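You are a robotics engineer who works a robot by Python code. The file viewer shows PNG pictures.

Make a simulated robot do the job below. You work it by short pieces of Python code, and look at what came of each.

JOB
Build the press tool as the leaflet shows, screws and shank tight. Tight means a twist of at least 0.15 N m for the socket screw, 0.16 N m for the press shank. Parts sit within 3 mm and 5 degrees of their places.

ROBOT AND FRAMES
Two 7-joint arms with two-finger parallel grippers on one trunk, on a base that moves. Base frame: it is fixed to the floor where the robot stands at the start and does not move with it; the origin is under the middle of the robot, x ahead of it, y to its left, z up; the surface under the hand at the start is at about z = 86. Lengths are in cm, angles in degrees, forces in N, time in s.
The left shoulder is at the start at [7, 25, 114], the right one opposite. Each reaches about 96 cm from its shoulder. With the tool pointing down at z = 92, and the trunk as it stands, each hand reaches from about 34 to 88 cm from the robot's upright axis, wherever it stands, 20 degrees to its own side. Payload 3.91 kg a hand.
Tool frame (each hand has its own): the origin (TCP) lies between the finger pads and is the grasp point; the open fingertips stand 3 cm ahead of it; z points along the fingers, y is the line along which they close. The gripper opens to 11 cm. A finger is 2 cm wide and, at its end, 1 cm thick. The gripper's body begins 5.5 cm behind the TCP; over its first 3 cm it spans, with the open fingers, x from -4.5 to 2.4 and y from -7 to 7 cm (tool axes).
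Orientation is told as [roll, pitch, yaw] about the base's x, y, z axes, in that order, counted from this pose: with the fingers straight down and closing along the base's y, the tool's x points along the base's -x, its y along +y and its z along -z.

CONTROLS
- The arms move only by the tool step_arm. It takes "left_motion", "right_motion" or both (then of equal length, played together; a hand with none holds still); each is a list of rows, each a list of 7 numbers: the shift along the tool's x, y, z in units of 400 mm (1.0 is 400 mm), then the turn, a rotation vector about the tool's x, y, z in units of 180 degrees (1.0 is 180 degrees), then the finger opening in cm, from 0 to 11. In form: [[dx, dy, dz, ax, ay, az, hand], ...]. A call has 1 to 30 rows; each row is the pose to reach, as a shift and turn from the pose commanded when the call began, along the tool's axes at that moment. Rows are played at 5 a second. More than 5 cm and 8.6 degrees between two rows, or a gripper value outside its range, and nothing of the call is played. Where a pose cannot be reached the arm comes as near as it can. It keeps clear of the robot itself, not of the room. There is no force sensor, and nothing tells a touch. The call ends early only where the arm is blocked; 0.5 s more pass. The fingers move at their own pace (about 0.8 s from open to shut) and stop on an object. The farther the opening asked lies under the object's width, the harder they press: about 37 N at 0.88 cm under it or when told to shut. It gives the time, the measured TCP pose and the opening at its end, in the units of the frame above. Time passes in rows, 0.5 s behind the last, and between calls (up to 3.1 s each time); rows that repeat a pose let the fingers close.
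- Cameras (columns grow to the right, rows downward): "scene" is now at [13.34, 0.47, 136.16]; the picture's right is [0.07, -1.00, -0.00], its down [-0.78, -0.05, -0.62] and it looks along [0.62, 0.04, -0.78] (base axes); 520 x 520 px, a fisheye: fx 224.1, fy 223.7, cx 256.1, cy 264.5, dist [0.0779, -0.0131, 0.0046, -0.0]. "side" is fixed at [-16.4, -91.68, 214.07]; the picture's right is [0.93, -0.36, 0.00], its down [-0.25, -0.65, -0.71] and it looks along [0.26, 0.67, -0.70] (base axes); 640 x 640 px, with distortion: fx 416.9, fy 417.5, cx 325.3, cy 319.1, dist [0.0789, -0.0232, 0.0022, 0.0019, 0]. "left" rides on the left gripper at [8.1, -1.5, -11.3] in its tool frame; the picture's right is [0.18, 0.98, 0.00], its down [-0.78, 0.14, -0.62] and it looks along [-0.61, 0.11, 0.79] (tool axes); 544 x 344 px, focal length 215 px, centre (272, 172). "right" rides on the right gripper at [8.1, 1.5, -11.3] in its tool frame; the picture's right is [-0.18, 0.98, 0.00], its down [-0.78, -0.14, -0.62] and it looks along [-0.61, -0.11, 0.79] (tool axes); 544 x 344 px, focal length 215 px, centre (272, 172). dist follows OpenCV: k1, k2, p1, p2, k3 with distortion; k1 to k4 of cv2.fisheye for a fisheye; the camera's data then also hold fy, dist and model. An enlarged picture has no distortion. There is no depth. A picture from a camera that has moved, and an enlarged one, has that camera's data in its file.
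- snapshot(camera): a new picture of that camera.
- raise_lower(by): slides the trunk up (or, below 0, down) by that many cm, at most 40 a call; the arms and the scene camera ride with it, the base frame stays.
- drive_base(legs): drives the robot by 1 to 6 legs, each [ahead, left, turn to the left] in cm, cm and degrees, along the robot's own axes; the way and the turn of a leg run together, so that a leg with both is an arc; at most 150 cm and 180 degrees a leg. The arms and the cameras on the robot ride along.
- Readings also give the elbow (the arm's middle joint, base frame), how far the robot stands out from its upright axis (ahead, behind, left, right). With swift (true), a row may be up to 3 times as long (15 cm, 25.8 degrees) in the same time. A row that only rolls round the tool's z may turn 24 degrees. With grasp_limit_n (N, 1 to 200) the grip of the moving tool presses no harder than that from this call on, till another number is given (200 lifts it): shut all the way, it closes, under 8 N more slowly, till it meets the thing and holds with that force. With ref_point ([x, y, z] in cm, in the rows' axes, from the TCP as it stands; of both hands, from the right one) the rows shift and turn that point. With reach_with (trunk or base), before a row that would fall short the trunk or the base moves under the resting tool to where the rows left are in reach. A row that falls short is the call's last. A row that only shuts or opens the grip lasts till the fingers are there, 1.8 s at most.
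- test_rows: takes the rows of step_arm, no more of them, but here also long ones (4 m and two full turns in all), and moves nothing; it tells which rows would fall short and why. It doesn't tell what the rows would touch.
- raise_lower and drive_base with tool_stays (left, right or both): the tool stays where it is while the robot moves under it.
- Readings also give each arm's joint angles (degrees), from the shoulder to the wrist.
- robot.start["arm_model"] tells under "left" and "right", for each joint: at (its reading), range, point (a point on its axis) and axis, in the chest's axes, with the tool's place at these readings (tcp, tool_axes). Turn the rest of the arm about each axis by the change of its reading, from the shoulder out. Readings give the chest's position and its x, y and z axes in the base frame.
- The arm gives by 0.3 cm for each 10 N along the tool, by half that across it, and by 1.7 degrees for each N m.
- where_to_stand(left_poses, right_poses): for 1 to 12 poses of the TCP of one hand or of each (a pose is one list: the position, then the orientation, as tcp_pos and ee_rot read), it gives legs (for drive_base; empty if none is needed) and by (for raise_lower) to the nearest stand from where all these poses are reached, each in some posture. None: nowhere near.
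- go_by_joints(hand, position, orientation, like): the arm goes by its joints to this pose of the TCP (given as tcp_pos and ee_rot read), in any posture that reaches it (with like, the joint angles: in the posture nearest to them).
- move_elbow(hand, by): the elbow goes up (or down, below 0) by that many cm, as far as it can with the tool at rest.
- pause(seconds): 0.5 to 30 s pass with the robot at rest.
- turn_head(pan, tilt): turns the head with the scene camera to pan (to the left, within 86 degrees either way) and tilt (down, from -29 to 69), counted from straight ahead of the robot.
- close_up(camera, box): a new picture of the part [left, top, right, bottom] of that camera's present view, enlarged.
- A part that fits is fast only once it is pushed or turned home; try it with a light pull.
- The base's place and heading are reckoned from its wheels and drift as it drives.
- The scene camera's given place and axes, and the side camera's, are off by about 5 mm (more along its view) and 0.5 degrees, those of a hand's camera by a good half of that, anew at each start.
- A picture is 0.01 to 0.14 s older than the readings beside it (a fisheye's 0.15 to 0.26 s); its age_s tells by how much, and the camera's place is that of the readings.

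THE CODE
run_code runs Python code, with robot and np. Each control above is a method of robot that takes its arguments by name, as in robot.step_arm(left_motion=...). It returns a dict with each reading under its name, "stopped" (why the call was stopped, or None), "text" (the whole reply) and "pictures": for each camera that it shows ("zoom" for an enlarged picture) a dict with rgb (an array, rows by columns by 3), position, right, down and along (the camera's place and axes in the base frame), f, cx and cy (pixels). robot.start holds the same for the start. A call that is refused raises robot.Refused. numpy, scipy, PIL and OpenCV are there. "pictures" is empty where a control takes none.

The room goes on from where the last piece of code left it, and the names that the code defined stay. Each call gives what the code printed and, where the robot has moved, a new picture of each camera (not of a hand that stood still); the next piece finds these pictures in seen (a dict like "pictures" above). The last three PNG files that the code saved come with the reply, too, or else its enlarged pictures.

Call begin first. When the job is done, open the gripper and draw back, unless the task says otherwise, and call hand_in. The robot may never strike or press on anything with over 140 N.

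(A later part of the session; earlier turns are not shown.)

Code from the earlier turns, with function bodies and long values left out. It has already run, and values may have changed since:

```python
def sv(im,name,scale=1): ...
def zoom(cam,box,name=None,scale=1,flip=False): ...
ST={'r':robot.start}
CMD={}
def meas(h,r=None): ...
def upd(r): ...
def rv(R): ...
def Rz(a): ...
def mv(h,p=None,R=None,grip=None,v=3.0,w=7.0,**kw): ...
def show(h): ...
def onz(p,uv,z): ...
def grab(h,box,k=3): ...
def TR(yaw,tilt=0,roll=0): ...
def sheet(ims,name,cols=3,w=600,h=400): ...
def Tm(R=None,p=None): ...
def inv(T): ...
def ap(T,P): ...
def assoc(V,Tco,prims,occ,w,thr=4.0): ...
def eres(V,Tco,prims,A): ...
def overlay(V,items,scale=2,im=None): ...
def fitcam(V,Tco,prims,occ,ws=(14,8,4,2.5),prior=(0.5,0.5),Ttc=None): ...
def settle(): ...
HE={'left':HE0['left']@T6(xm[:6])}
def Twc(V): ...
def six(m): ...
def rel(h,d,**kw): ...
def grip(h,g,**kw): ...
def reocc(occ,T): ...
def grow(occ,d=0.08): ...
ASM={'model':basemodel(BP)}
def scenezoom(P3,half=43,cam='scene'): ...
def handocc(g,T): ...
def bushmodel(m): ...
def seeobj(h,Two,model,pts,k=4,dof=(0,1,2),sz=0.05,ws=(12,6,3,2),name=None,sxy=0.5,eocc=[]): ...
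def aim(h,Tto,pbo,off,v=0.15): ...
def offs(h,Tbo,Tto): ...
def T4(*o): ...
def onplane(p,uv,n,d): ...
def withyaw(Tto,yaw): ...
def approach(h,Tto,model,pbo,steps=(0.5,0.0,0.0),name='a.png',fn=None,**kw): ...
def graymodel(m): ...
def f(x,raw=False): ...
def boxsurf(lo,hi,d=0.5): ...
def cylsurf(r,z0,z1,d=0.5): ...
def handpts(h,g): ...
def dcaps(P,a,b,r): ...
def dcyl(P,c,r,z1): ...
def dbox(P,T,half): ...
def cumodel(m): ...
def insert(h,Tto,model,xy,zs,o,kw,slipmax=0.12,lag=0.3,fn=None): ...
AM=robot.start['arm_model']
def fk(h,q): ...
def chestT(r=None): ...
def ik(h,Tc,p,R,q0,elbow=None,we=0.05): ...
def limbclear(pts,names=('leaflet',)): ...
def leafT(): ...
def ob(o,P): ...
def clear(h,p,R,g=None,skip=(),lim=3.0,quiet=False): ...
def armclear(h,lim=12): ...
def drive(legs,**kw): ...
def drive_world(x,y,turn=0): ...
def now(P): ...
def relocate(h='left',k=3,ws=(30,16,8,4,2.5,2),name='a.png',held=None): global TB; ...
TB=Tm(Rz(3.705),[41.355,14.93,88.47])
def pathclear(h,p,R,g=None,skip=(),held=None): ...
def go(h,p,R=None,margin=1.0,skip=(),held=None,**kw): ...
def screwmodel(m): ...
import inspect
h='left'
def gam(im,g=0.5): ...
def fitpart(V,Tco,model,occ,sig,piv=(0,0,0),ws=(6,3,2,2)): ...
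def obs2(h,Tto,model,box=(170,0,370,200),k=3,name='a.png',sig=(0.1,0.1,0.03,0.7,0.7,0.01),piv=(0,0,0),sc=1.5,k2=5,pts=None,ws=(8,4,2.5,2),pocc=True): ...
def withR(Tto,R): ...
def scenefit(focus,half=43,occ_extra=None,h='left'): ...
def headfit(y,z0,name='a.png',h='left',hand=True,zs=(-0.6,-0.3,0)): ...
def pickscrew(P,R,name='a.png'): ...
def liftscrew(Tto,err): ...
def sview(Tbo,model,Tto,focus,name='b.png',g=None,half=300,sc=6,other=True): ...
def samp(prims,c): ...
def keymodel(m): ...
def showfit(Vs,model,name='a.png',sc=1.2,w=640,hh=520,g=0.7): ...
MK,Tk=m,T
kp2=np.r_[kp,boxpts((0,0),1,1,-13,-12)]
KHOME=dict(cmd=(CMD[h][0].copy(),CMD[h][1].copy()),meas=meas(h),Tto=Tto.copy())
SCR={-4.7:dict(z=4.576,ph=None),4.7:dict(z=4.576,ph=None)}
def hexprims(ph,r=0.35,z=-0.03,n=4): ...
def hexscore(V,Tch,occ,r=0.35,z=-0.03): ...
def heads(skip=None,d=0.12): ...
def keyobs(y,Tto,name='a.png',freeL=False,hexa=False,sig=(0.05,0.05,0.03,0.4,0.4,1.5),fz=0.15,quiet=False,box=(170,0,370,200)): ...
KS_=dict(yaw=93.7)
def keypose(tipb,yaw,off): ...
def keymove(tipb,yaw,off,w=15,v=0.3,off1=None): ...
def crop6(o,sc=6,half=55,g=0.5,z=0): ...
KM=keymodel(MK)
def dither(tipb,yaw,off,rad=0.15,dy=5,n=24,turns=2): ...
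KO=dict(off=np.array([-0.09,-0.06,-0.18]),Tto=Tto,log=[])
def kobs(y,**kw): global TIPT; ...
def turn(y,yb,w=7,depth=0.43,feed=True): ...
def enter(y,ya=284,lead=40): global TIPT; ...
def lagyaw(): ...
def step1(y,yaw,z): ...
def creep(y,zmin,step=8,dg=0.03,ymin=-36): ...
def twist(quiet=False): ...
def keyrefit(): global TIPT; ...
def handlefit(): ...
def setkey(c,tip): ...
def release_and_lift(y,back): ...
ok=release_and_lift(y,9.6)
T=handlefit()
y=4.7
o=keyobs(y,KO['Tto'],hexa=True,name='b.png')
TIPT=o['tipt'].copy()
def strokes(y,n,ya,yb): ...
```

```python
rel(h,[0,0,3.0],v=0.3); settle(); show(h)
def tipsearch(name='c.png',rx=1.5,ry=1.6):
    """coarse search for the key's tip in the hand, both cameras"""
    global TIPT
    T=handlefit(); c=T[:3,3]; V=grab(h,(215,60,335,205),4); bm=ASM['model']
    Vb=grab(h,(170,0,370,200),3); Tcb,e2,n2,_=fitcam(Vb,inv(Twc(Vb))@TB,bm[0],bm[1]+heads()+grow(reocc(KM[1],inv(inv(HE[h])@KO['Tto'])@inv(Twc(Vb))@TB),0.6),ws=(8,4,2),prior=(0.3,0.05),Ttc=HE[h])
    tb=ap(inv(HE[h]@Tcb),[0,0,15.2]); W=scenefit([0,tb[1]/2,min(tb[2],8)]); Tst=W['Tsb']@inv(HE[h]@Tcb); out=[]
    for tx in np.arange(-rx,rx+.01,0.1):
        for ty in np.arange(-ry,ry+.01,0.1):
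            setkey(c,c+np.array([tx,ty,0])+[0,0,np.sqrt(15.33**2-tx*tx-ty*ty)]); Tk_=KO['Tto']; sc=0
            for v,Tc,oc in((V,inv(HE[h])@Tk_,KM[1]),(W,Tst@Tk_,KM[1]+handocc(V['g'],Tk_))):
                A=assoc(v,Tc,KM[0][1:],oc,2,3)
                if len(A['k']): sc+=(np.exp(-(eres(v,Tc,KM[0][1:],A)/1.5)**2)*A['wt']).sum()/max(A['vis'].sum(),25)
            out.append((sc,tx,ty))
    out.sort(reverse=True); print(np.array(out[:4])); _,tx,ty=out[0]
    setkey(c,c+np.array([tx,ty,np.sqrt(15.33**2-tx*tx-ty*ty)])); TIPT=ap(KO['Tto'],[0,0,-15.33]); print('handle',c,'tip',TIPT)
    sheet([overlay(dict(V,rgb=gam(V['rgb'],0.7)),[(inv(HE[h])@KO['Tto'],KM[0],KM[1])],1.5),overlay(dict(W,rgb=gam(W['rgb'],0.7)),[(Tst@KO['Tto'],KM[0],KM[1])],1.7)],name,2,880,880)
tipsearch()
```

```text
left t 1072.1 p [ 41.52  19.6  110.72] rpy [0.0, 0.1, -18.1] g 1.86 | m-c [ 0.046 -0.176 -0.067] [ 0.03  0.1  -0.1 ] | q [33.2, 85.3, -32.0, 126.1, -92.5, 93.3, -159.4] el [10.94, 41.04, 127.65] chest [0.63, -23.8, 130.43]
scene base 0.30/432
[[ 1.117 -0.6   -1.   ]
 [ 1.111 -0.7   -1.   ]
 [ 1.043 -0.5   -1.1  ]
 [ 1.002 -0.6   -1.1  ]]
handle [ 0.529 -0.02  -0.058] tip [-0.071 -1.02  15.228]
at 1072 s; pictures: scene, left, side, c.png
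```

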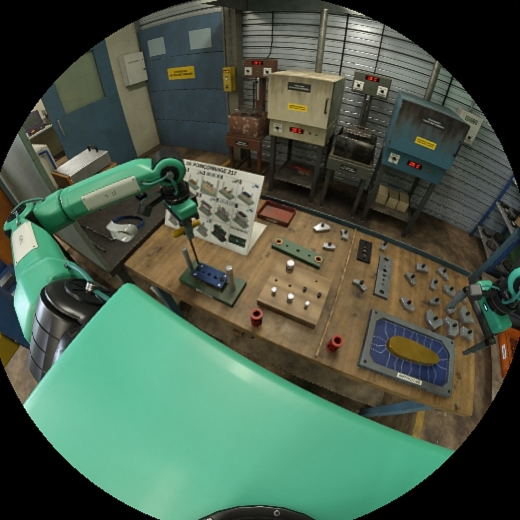

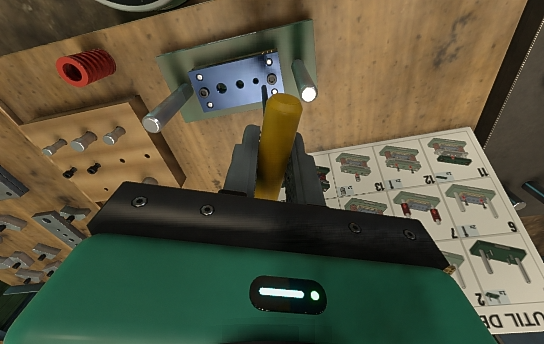

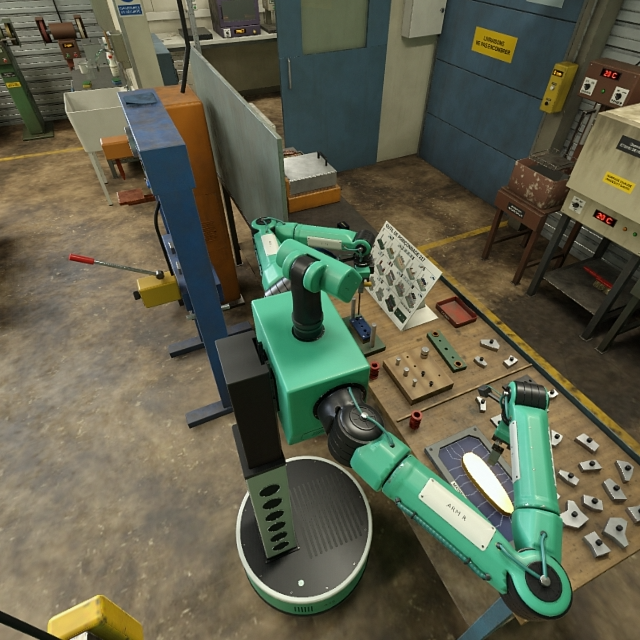

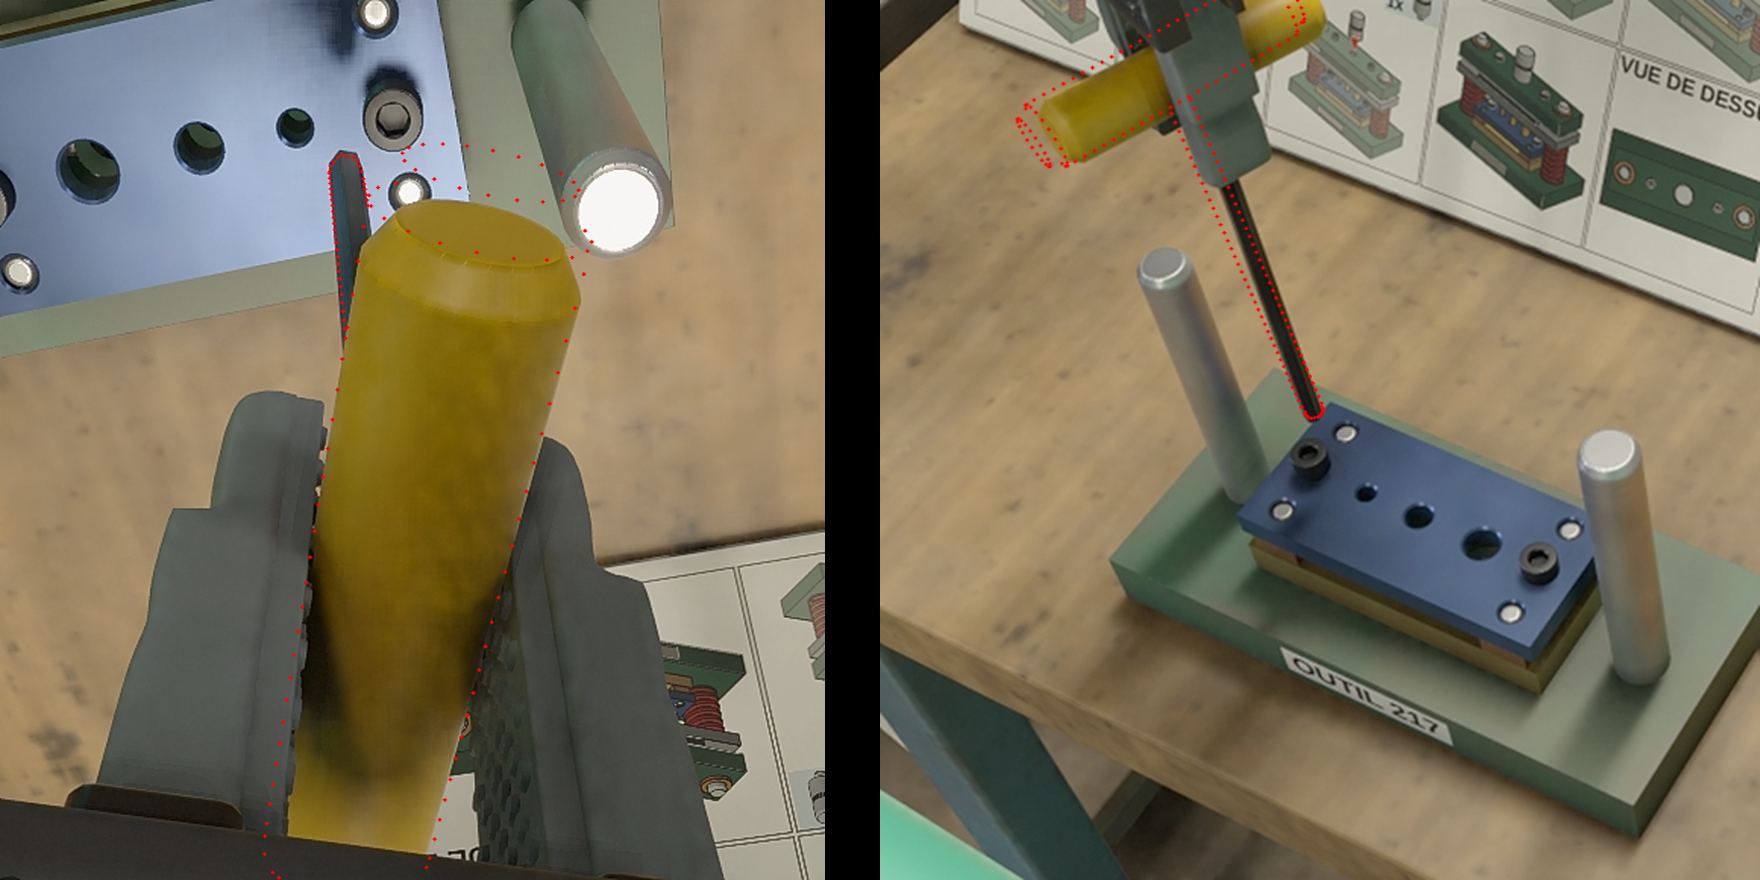

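```python
setkey(np.array([0.05,-0.03,-0.12]),np.array([0.05,-1.03,15.15])); SCR[y]['z']=4.36
for i in range(2):
    o=keyobs(y,KO['Tto'],hexa=True,name='a.png',sig=(0.1,0.1,0.1,0.7,0.7,1.5)); KO['Tto']=o['Tto']; SCR[y]['z']=o['head'][2]
TIPT=o['tipt'].copy(); print(KO['Tto'][:3,3])
V=grab(h,(215,60,335,205),4); sv(overlay(dict(V,rgb=gam(V['rgb'],0.7)),[(inv(HE[h])@KO['Tto'],KM[0],KM[1])],1.5),'b.png')
print(AM[h]['axis'][:3] if 'axis' in AM[h] else AM[h].keys())
```

```text
0.25/370 0.69/49 0.09/42 0.15/72 0.33/404 0.38/67 0.47/72
tip [-0.011  3.759  7.016] head [0.02  4.69  4.298] keyhex 8.2 hex 27.5/27/0.11 | tip in tool [ 0.007 -1.036 15.28 ] twist -0.1 g 1.86 | off [-0.046 -0.113 -0.02 ] lean [1.35 3.53] 
0.25/370 0.51/50 0.14/43 0.15/72 0.33/404 0.38/68 0.43/72
tip [-0.005  3.756  6.992] head [0.022 4.69  4.29 ] keyhex 8.2 hex 27.5/27/0.10 | tip in tool [-0.    -1.036 15.306] twist -0.2 g 1.86 | off [-0.047 -0.113 -0.018] lean [1.34 3.54] 
[ 0.048 -0.024  0.01 ]
[[0.0, -1.0, 0.0006], [-0.2867, 0.0005, 0.958], [-0.8074, -0.5384, -0.2413]]
at 1072 s; pictures: a.png, b.png
```

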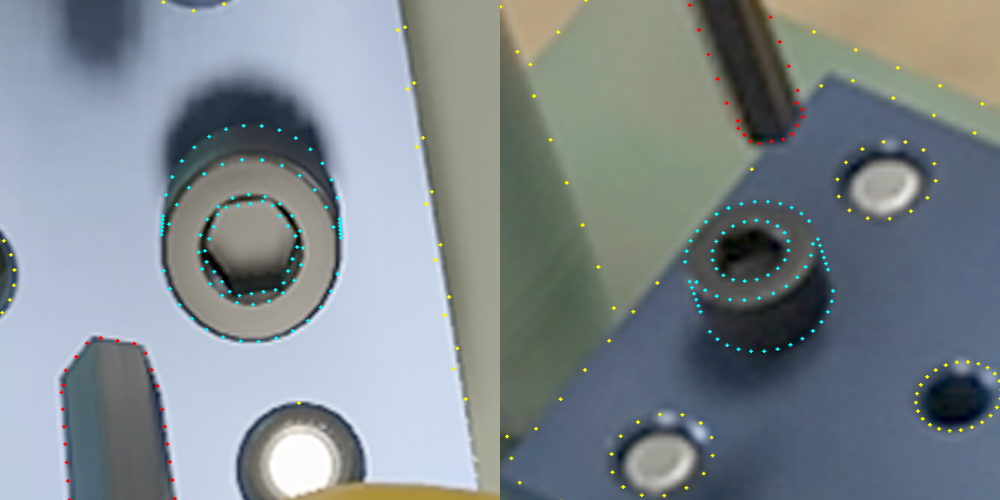

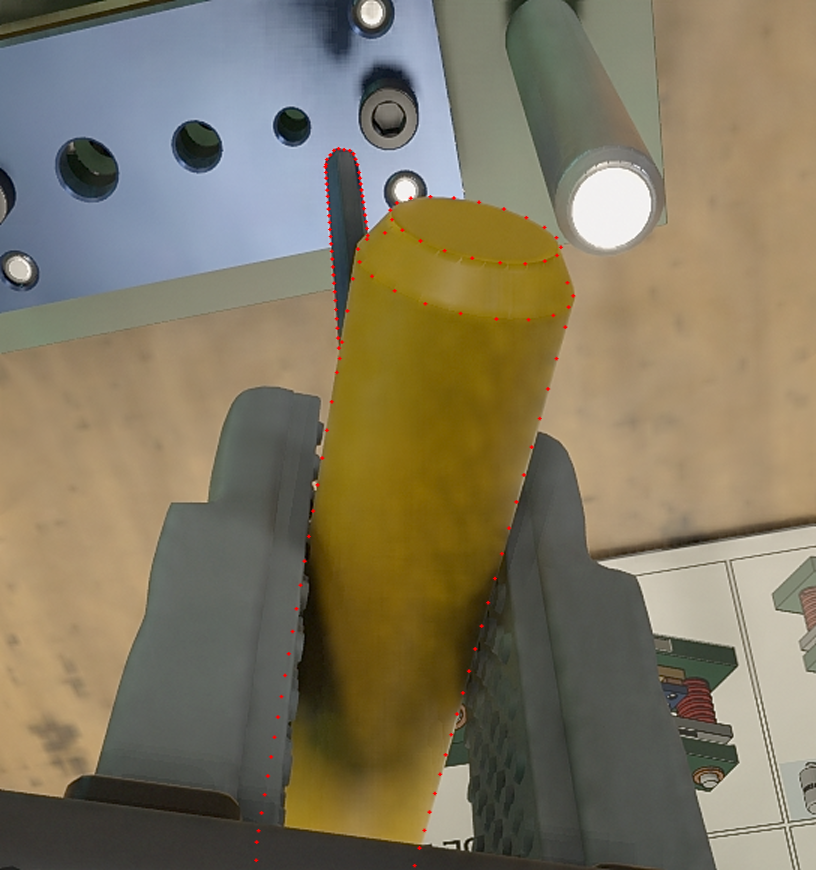

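```python
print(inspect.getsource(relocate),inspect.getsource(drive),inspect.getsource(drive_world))
held=ap(KO['Tto'],np.r_[cylsurf(0.35,-15.3,0),boxsurf((-4.2,-1,-1),(4.2,1,1))])
c=CMD[h][0]; go(h,[c[0],c[1],119.5],held=held,v=1.0); go(h,[46,14,119.5],TR(93.7),held=held); KS_['yaw']=93.7; show(h)
s=robot.snapshot(camera='side')['pictures']['side']; sv(s['rgb'],'a.png',1.5)
```

```text
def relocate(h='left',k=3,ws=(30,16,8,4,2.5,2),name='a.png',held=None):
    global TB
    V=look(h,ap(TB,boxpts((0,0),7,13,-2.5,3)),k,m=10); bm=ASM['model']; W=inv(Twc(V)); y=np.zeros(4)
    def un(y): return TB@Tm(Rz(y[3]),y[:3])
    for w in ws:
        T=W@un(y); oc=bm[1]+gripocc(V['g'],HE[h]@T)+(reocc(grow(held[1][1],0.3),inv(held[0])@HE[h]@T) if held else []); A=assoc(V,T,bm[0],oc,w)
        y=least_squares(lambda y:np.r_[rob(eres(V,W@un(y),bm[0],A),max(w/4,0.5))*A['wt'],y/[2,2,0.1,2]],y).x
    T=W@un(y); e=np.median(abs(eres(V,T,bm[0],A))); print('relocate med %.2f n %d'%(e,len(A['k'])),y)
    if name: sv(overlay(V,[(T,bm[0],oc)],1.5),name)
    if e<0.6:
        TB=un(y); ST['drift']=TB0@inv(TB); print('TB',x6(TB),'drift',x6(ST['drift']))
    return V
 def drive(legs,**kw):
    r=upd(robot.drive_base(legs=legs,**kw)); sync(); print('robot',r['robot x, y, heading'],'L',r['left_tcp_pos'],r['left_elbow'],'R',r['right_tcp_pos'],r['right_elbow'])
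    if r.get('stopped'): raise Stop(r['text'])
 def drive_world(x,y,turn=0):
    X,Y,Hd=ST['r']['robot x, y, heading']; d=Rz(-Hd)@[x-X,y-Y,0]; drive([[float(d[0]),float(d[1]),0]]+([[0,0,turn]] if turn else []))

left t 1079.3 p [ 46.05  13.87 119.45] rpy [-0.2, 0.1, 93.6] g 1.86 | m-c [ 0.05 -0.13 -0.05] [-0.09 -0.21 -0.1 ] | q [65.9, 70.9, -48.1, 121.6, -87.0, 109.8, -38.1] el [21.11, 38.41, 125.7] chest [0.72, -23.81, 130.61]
at 1079 s; pictures: scene, left, side, a.png
```

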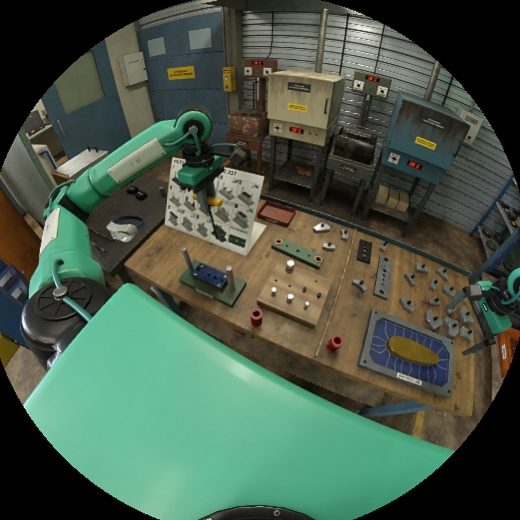

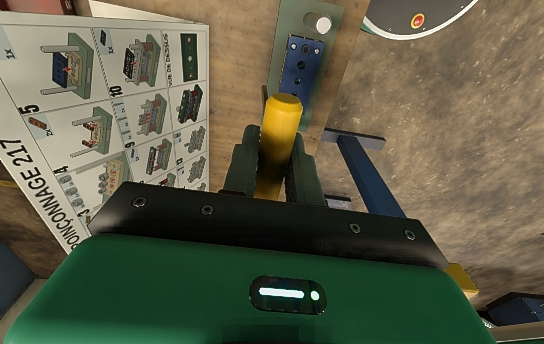

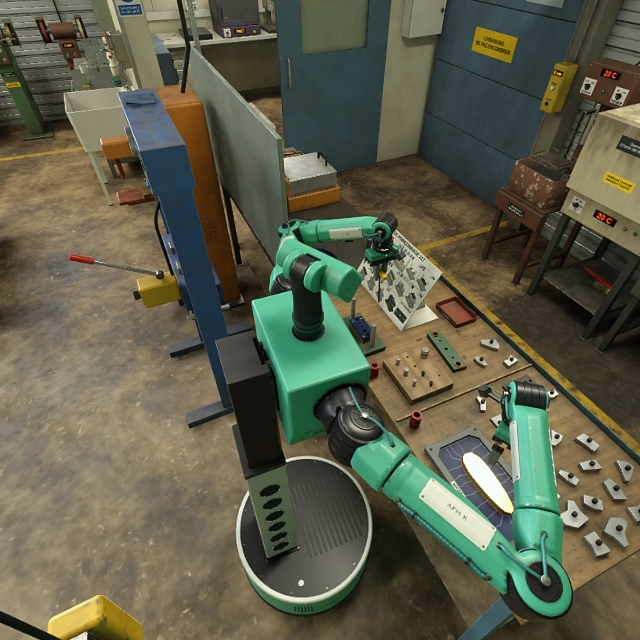

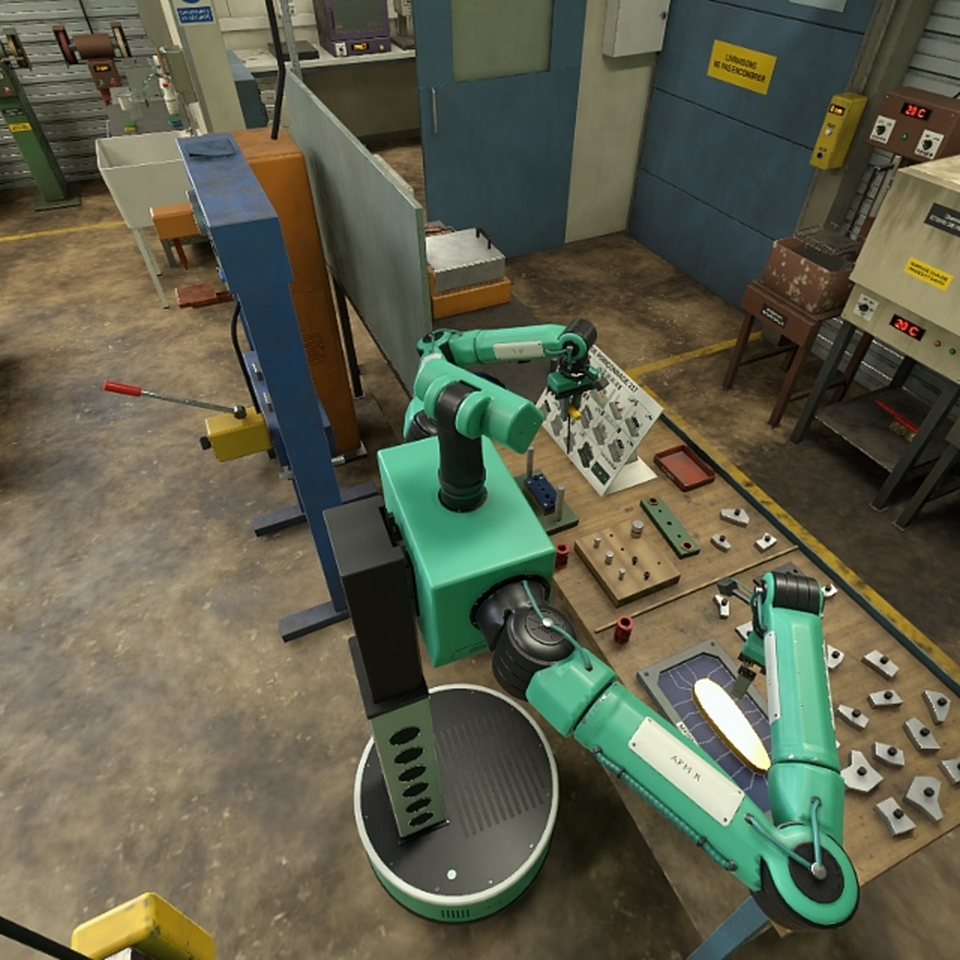

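```python
print('foot',onz(s,(283/1.5,632/1.5),2),onz(s,(345/1.5,612/1.5),2),onz(s,(255/1.5,527/1.5),2),onz(s,(375/1.5,490/1.5),2))
for z in (150,165,180): print(z,onz(s,(218/1.5,228/1.5),z),onz(s,(278/1.5,215/1.5),z))
p=zoom('side',(100,60,360,440),'a.png',1.5)
```

```text
foot [-41.658  60.648   2.   ] [-17.824  60.706   2.   ] [-45.623 119.479   2.   ] [  9.476 122.666   2.   ]
150 [-21.836  73.072 150.   ] [ -7.384  76.213 150.   ]
165 [-20.563  34.5   165.   ] [ -9.495  36.906 165.   ]
180 [-19.29   -4.071 180.   ] [-11.606  -2.401 180.   ]
at 1079 s; pictures: a.png
```

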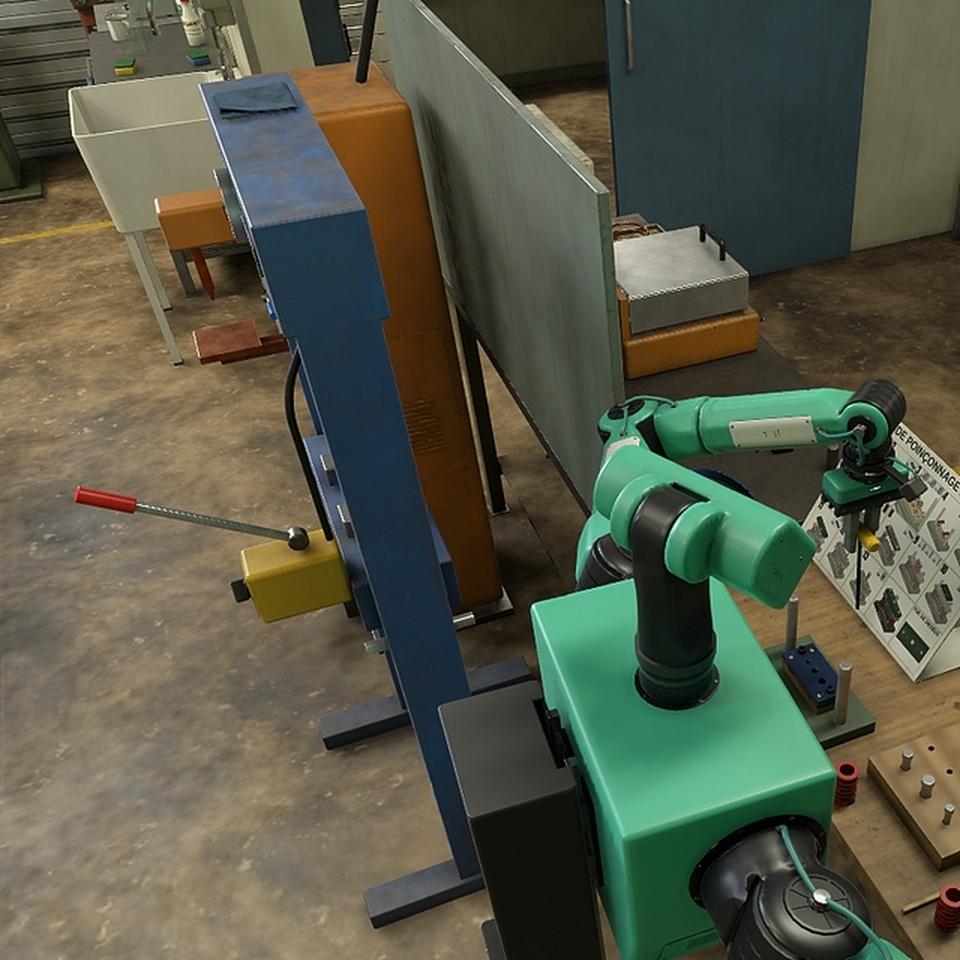

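```python
KH=np.array([58.37,-16.70,89.45]); HOLE=([('c',(0,0,0),0.42,24)],[])
def keyhome_pose(ztip,off=(0,0,0)):
    Tk_=Tm(Rz(93.7),KH+[0,0,ztip+15.33]-np.array(off)); T=Tk_@inv(KO['Tto']); return T[:3,3],T[:3,:3]
def keyhole(name='a.png',r=0.42):
    """tip against the stand's hole, hand camera"""
    V=grab(h,(225,55,315,112),6); Tcp=inv(HE[h])@KO['Tto']; Wc=inv(Twc(V))
    Tcp,e1,n1,x1=fitpart(V,Tcp,(KM[0][1:],KM[1]+reocc([('b',(-5,-5,-4),(5,5,-0.05))],inv(Tm(p=KH))@Twc(V)@Tcp)),[],(0.001,0.001,0.001,0.4,0.4,0.001),ws=(6,3,2))
    oc=grow(reocc(KM[1],inv(Tcp)@Wc@Tm(p=KH)),0.08)
    Th,e2,n2,x2=fitpart(V,Wc@Tm(p=KH),([('c',(0,0,0),r,30)],[]),oc,(0.3,0.3,0.001,.001,.001,.001),ws=(12,6,3,2))
    tip=ap(inv(Th)@Tcp,[0,0,-15.33]); print('%.2f/%d %.2f/%d'%(e1,n1,e2,n2),'tip-hole',tip,'slip',x1[3:5],'hole shift',x2[:2],'m-c',meas(h)[0]-CMD[h][0])
    W=scenezoom(KH+[0,0,1],half=22)
    sheet([overlay(dict(V,rgb=gam(V['rgb'],0.7)),[(Tcp,KM[0][1:],KM[1]),(Th,[('c',(0,0,0),r,30)],oc)],2),gam(W['rgb'],0.7)],name,2,950,690)
    return tip
p,R=keyhome_pose(3.0)
go(h,[p[0],p[1],119.5],R,held=held); armclear(h); upd(robot.move_elbow(hand='left',by=4)); go(h,p,R,held=held,v=1.5); settle(); show(h); armclear(h)
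tip=keyhole()
```

```text
arm clear []
left t 1087.1 p [ 58.25 -16.76 107.66] rpy [3.9, 0.2, 93.7] g 1.86 | m-c [-0.093 -0.106 -0.131] [-0.03  0.11 -0.2 ] | q [82.6, 26.4, -85.0, 95.5, -92.8, 93.2, -17.5] el [43.75, 17.12, 125.33] chest [0.88, -23.96, 130.11]
arm clear []
0.24/42 0.75/27 tip-hole [-0.05  -0.285  2.877] slip [-0.069  0.036] hole shift [-0.074  0.162] m-c [-0.093 -0.106 -0.131]
at 1087 s; pictures: scene, left, side, a.png
```

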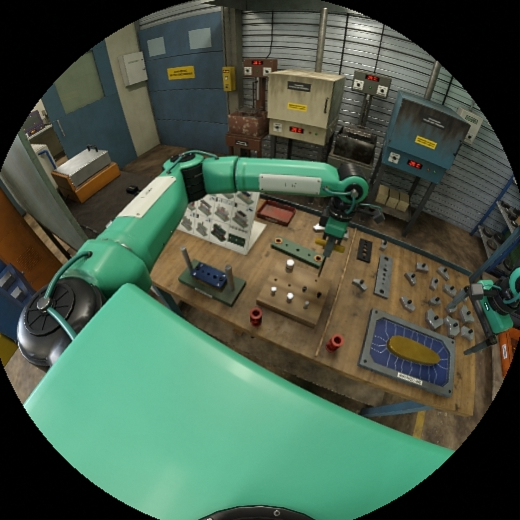

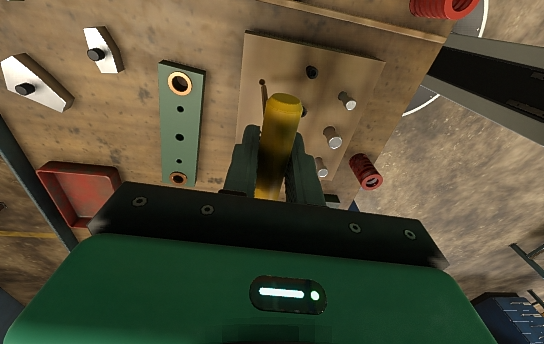

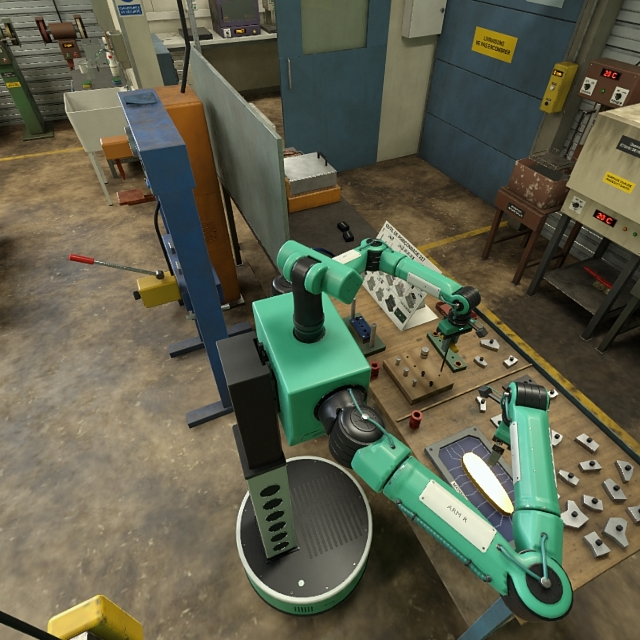

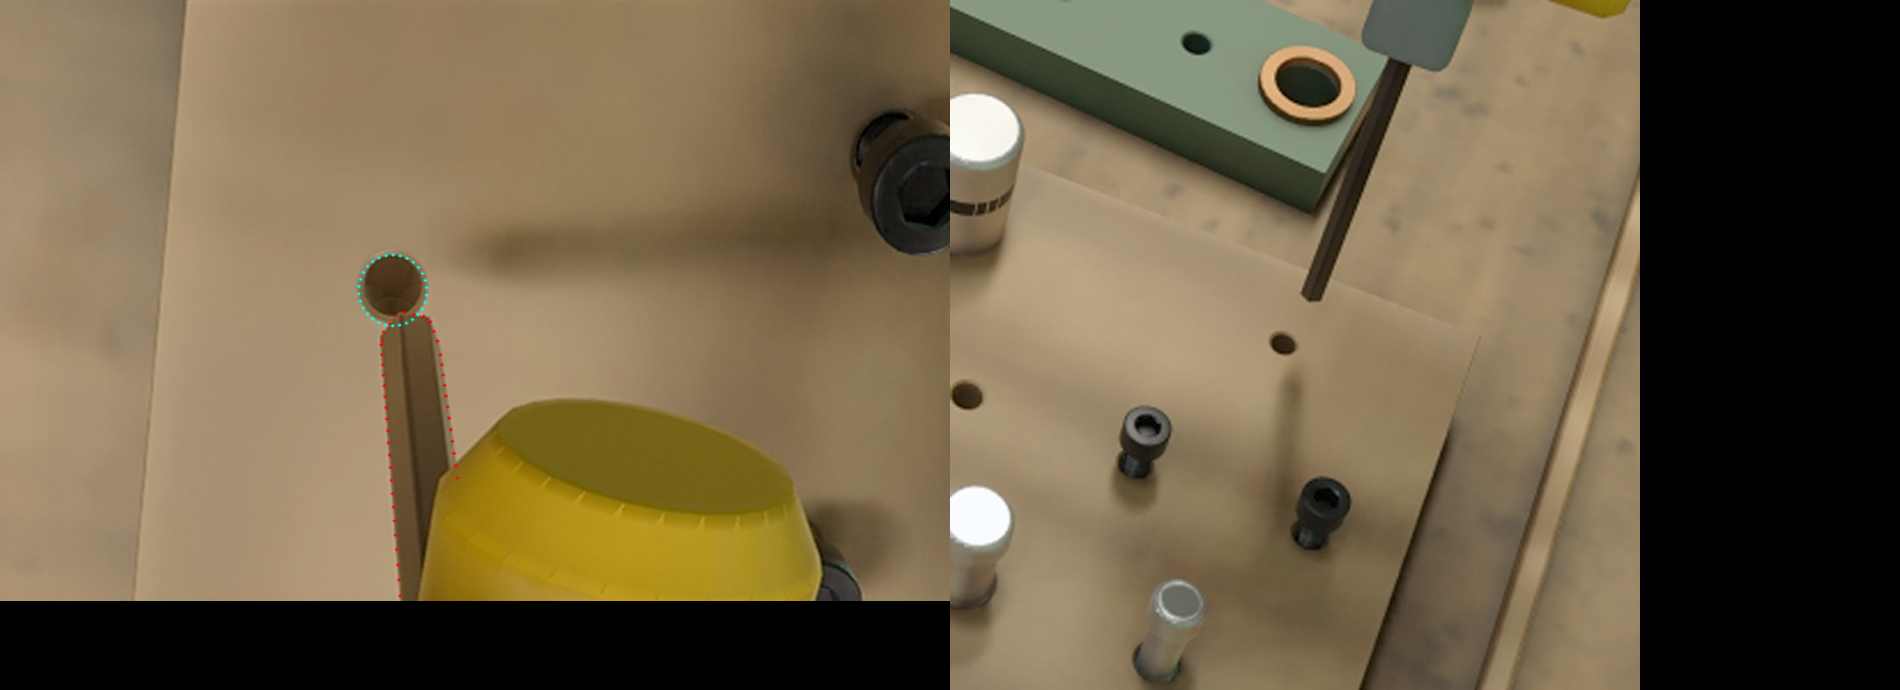

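```python
src=inspect.getsource(keyhole).replace("[('c',(0,0,0),r,30)]","[('c',(0,0,0),0.445,24),('c',(0,0,-0.08),0.37,24)]"); exec(src)
tip=keyhole(); O=[tip-[0,0,3.0]]
for z in (1.2,0.4):
    o_=np.mean(O,0); p,R=keyhome_pose(z,o_); mv(h,p,R,v=0.3); settle(); tip=keyhole(); O.append(tip-[0,0,z]+o_)
print(np.array(O))
```

```text
0.24/41 0.52/43 tip-hole [-0.045 -0.243  2.877] slip [-0.068  0.036] hole shift [-0.079  0.121] m-c [-0.093 -0.106 -0.131]
0.19/42 0.88/32 tip-hole [ 0.076 -0.119  1.222] slip [-0.08   0.053] hole shift [-0.134  0.165] m-c [-0.048 -0.15  -0.074]
0.23/41 0.39/29 tip-hole [ 0.117 -0.067  0.425] slip [-0.091  0.063] hole shift [0.059 0.112] m-c [ 0.12  -0.209 -0.053]
[[-0.045 -0.243 -0.123]
 [ 0.031 -0.362 -0.101]
 [ 0.109 -0.37  -0.087]]
at 1091 s; pictures: scene, left, side, a.png
```

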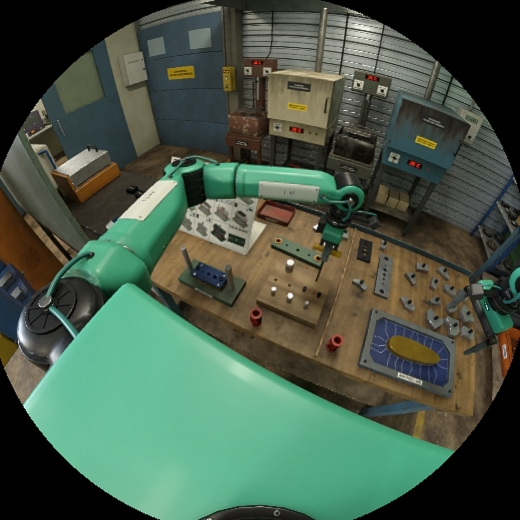

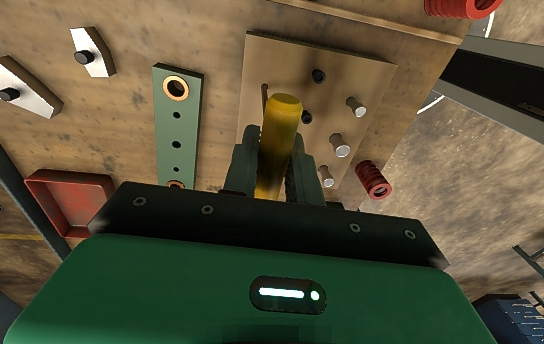

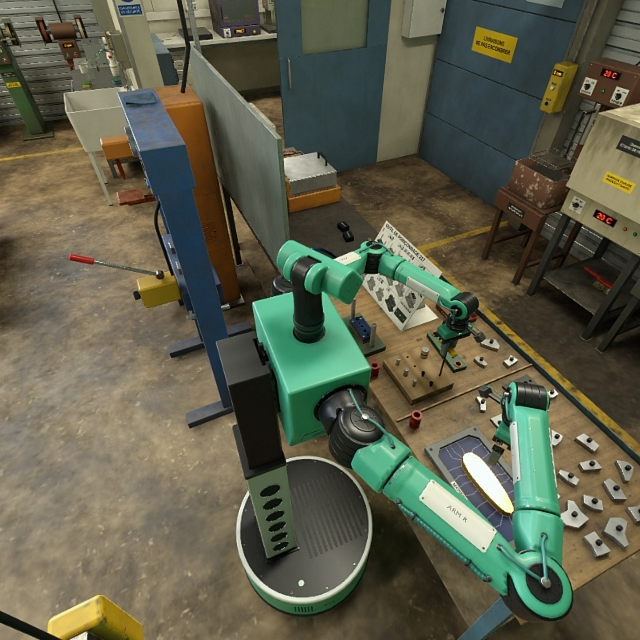

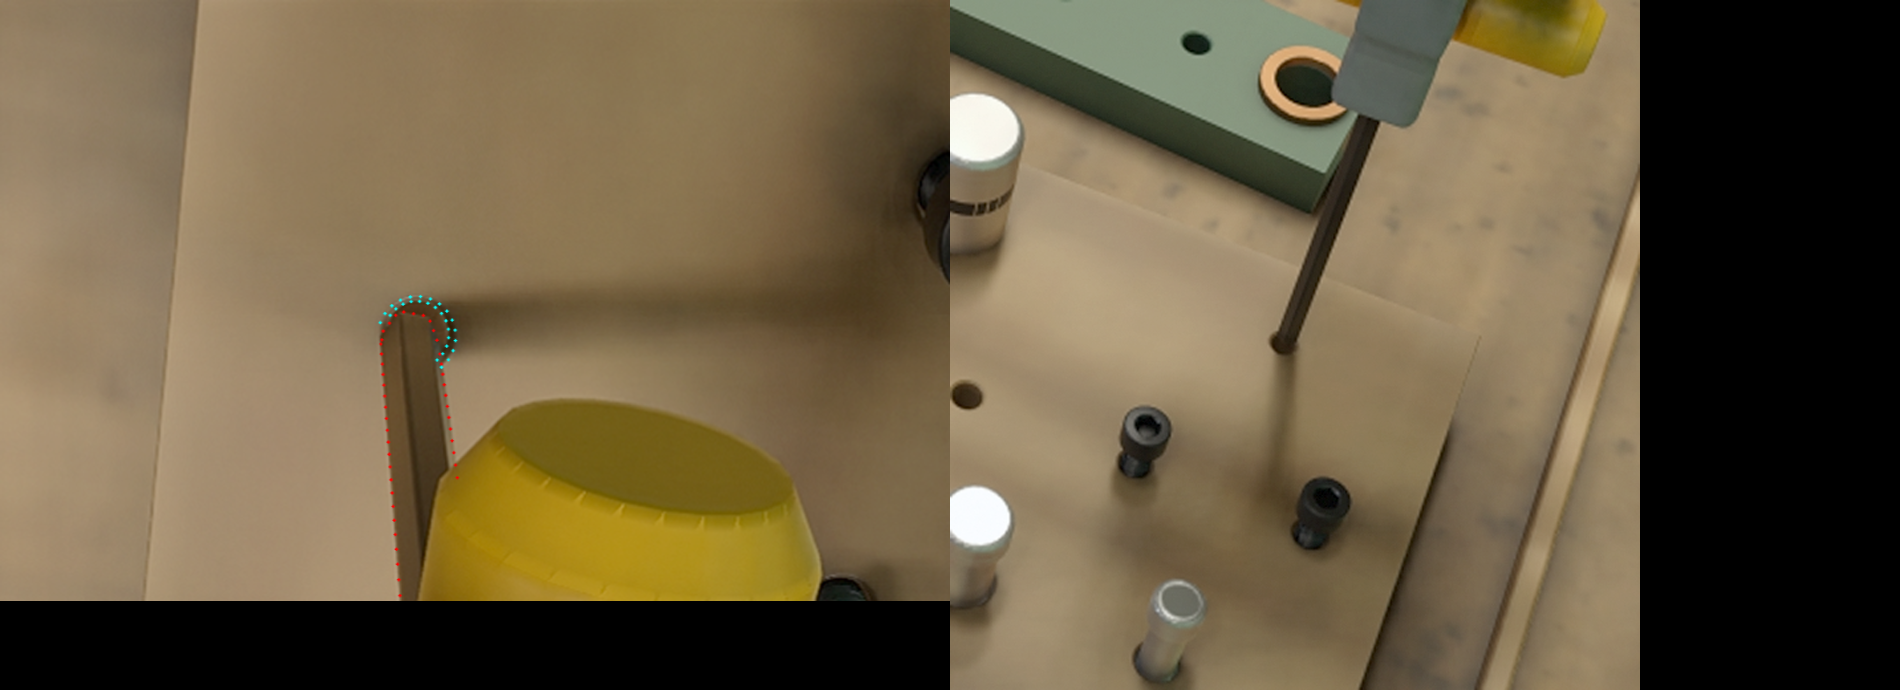

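```python
o_=np.array([0.08,-0.36,-0.09]); KHOFF=o_.copy()
for z in (0.2,-0.35,-1.0,-1.8,-2.5):
    p,R=keyhome_pose(z,o_); mv(h,p,R,v=0.15); settle(); d=meas(h)[0]-CMD[h][0]
    if z>-0.5: tip=keyhole()
    else: print(z,d)
    if d[2]>0.15: print('held'); break
show(h); W=scenezoom(KH+[0,0,5],half=40); sv(gam(W['rgb'],0.7),'b.png',1.5)
```

```text
0.23/42 0.34/25 tip-hole [ 0.022 -0.055  0.188] slip [-0.09   0.056] hole shift [-0.148  0.12 ] m-c [-0.063 -0.316 -0.071]
0.17/30 0.64/26 tip-hole [-0.005 -0.05  -0.225] slip [-0.111  0.229] hole shift [-0.089  0.192] m-c [ 0.017 -0.146 -0.011]
-1.0 [ 0.047 -0.136 -0.131]
-1.8 [-0.103 -0.156 -0.081]
-2.5 [ 0.037 -0.086  0.209]
held
left t 1099.1 p [ 58.3  -16.38 102.59] rpy [3.9, 0.4, 93.7] g 1.86 | m-c [ 0.037 -0.086  0.209] [-0.23  0.1  -0.2 ] | q [78.6, 26.6, -87.2, 94.3, -96.6, 89.2, -18.8] el [43.03, 17.43, 123.04] chest [0.84, -23.99, 130.11]
at 1099 s; pictures: scene, left, side, a.png, b.png
```

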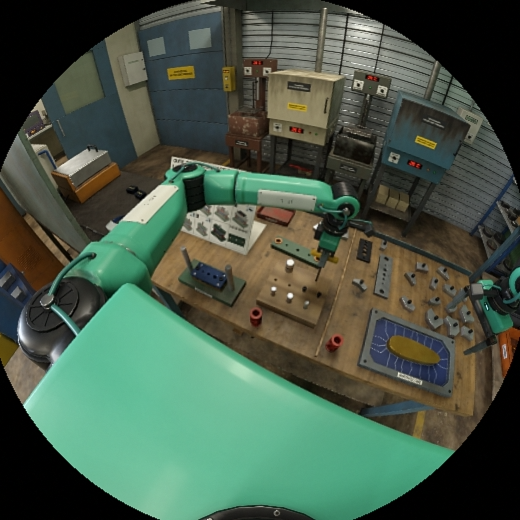

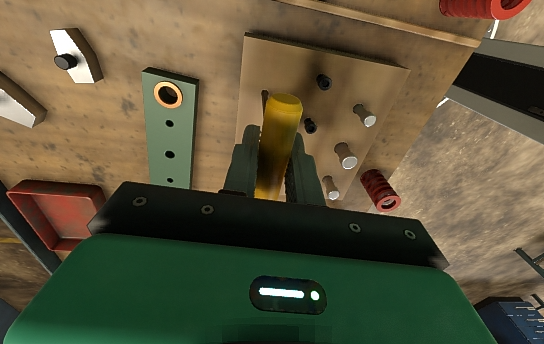

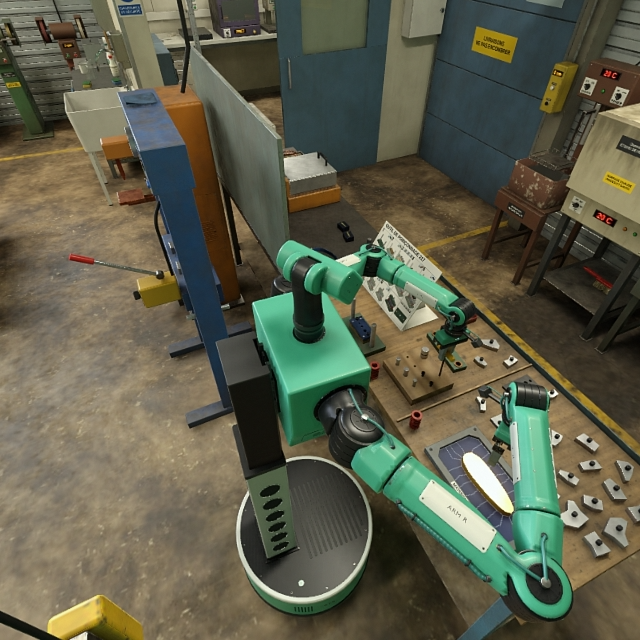

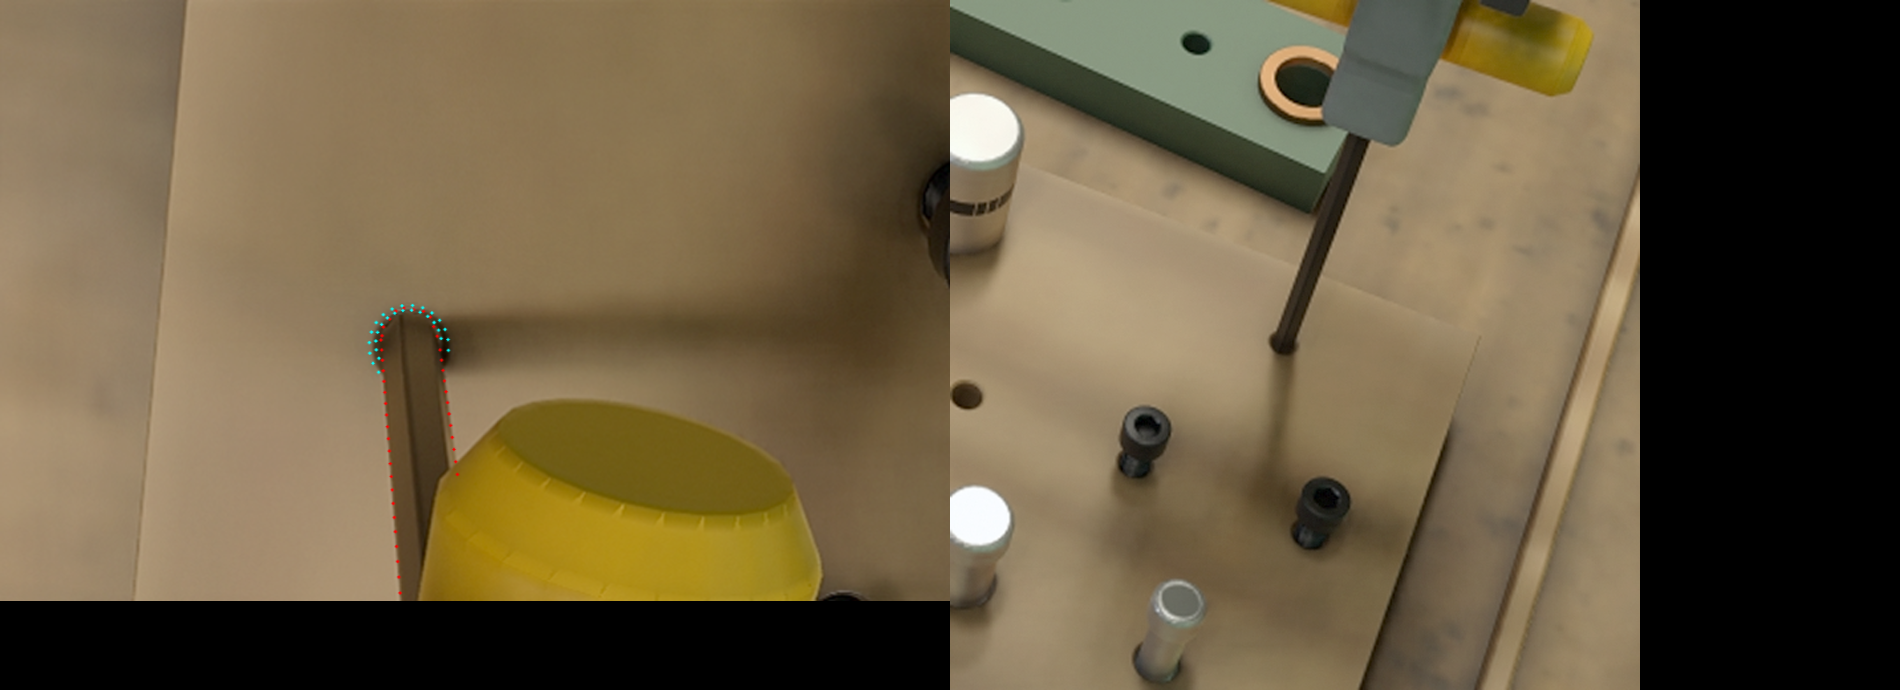

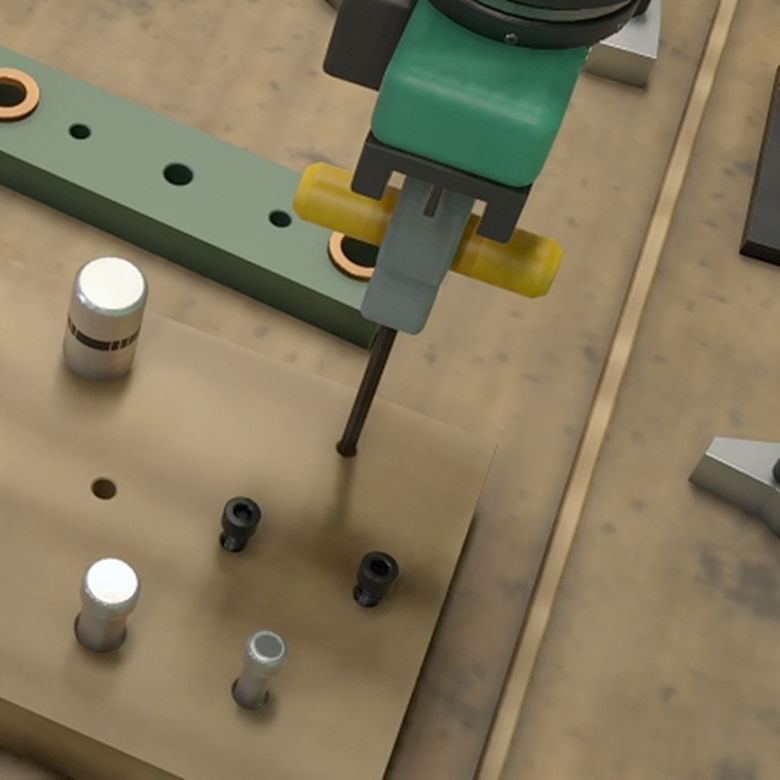

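```python
rel(h,[0,0,0.15],v=0.15); print(grip(h,4.0,grasp_limit_n=200))
mv(h,KHOME['cmd'][0]+[0,0,0.0],TR(93.7),v=0.3,w=2); settle()
MKs=dict(MK,L=12.4,tip=0,n=30); KMs=keymodel(MKs)
Tk=Tm(Rz(93.7),[58.39,-16.67,102.17]); Tdes=Tm(TR(93.7).T@Tk[:3,:3],(0,0,0))
Tto=seeobj(h,Tk,KMs,kp2,3,(0,1,2,5),name='a.png',sz=0.2); print(Tto[:3,3],rv(Tto[:3,:3]@Tdes[:3,:3].T)); show(h)
W=scenezoom(KH+[0,0,7],half=40); sv(gam(W['rgb'],0.7),'b.png',1.5)
```

```text
3.99
see: med 0.25 n 74 shift [-0.055  0.034 -0.076 -0.033]
[-0.002  0.009  0.046] [ 0.039 -0.19   0.046]
left t 1102.6 p [ 58.38 -16.65 102.15] rpy [0.0, 0.2, 93.7] g 3.99 | m-c [ 0.026 -0.038 -0.219] [-0.2  -0.01 -0.  ] | q [78.8, 26.7, -88.0, 96.3, -100.4, 87.8, -16.7] el [43.24, 17.38, 123.02] chest [0.87, -23.96, 130.11]
at 1103 s; pictures: scene, left, side, a.png, b.png
```

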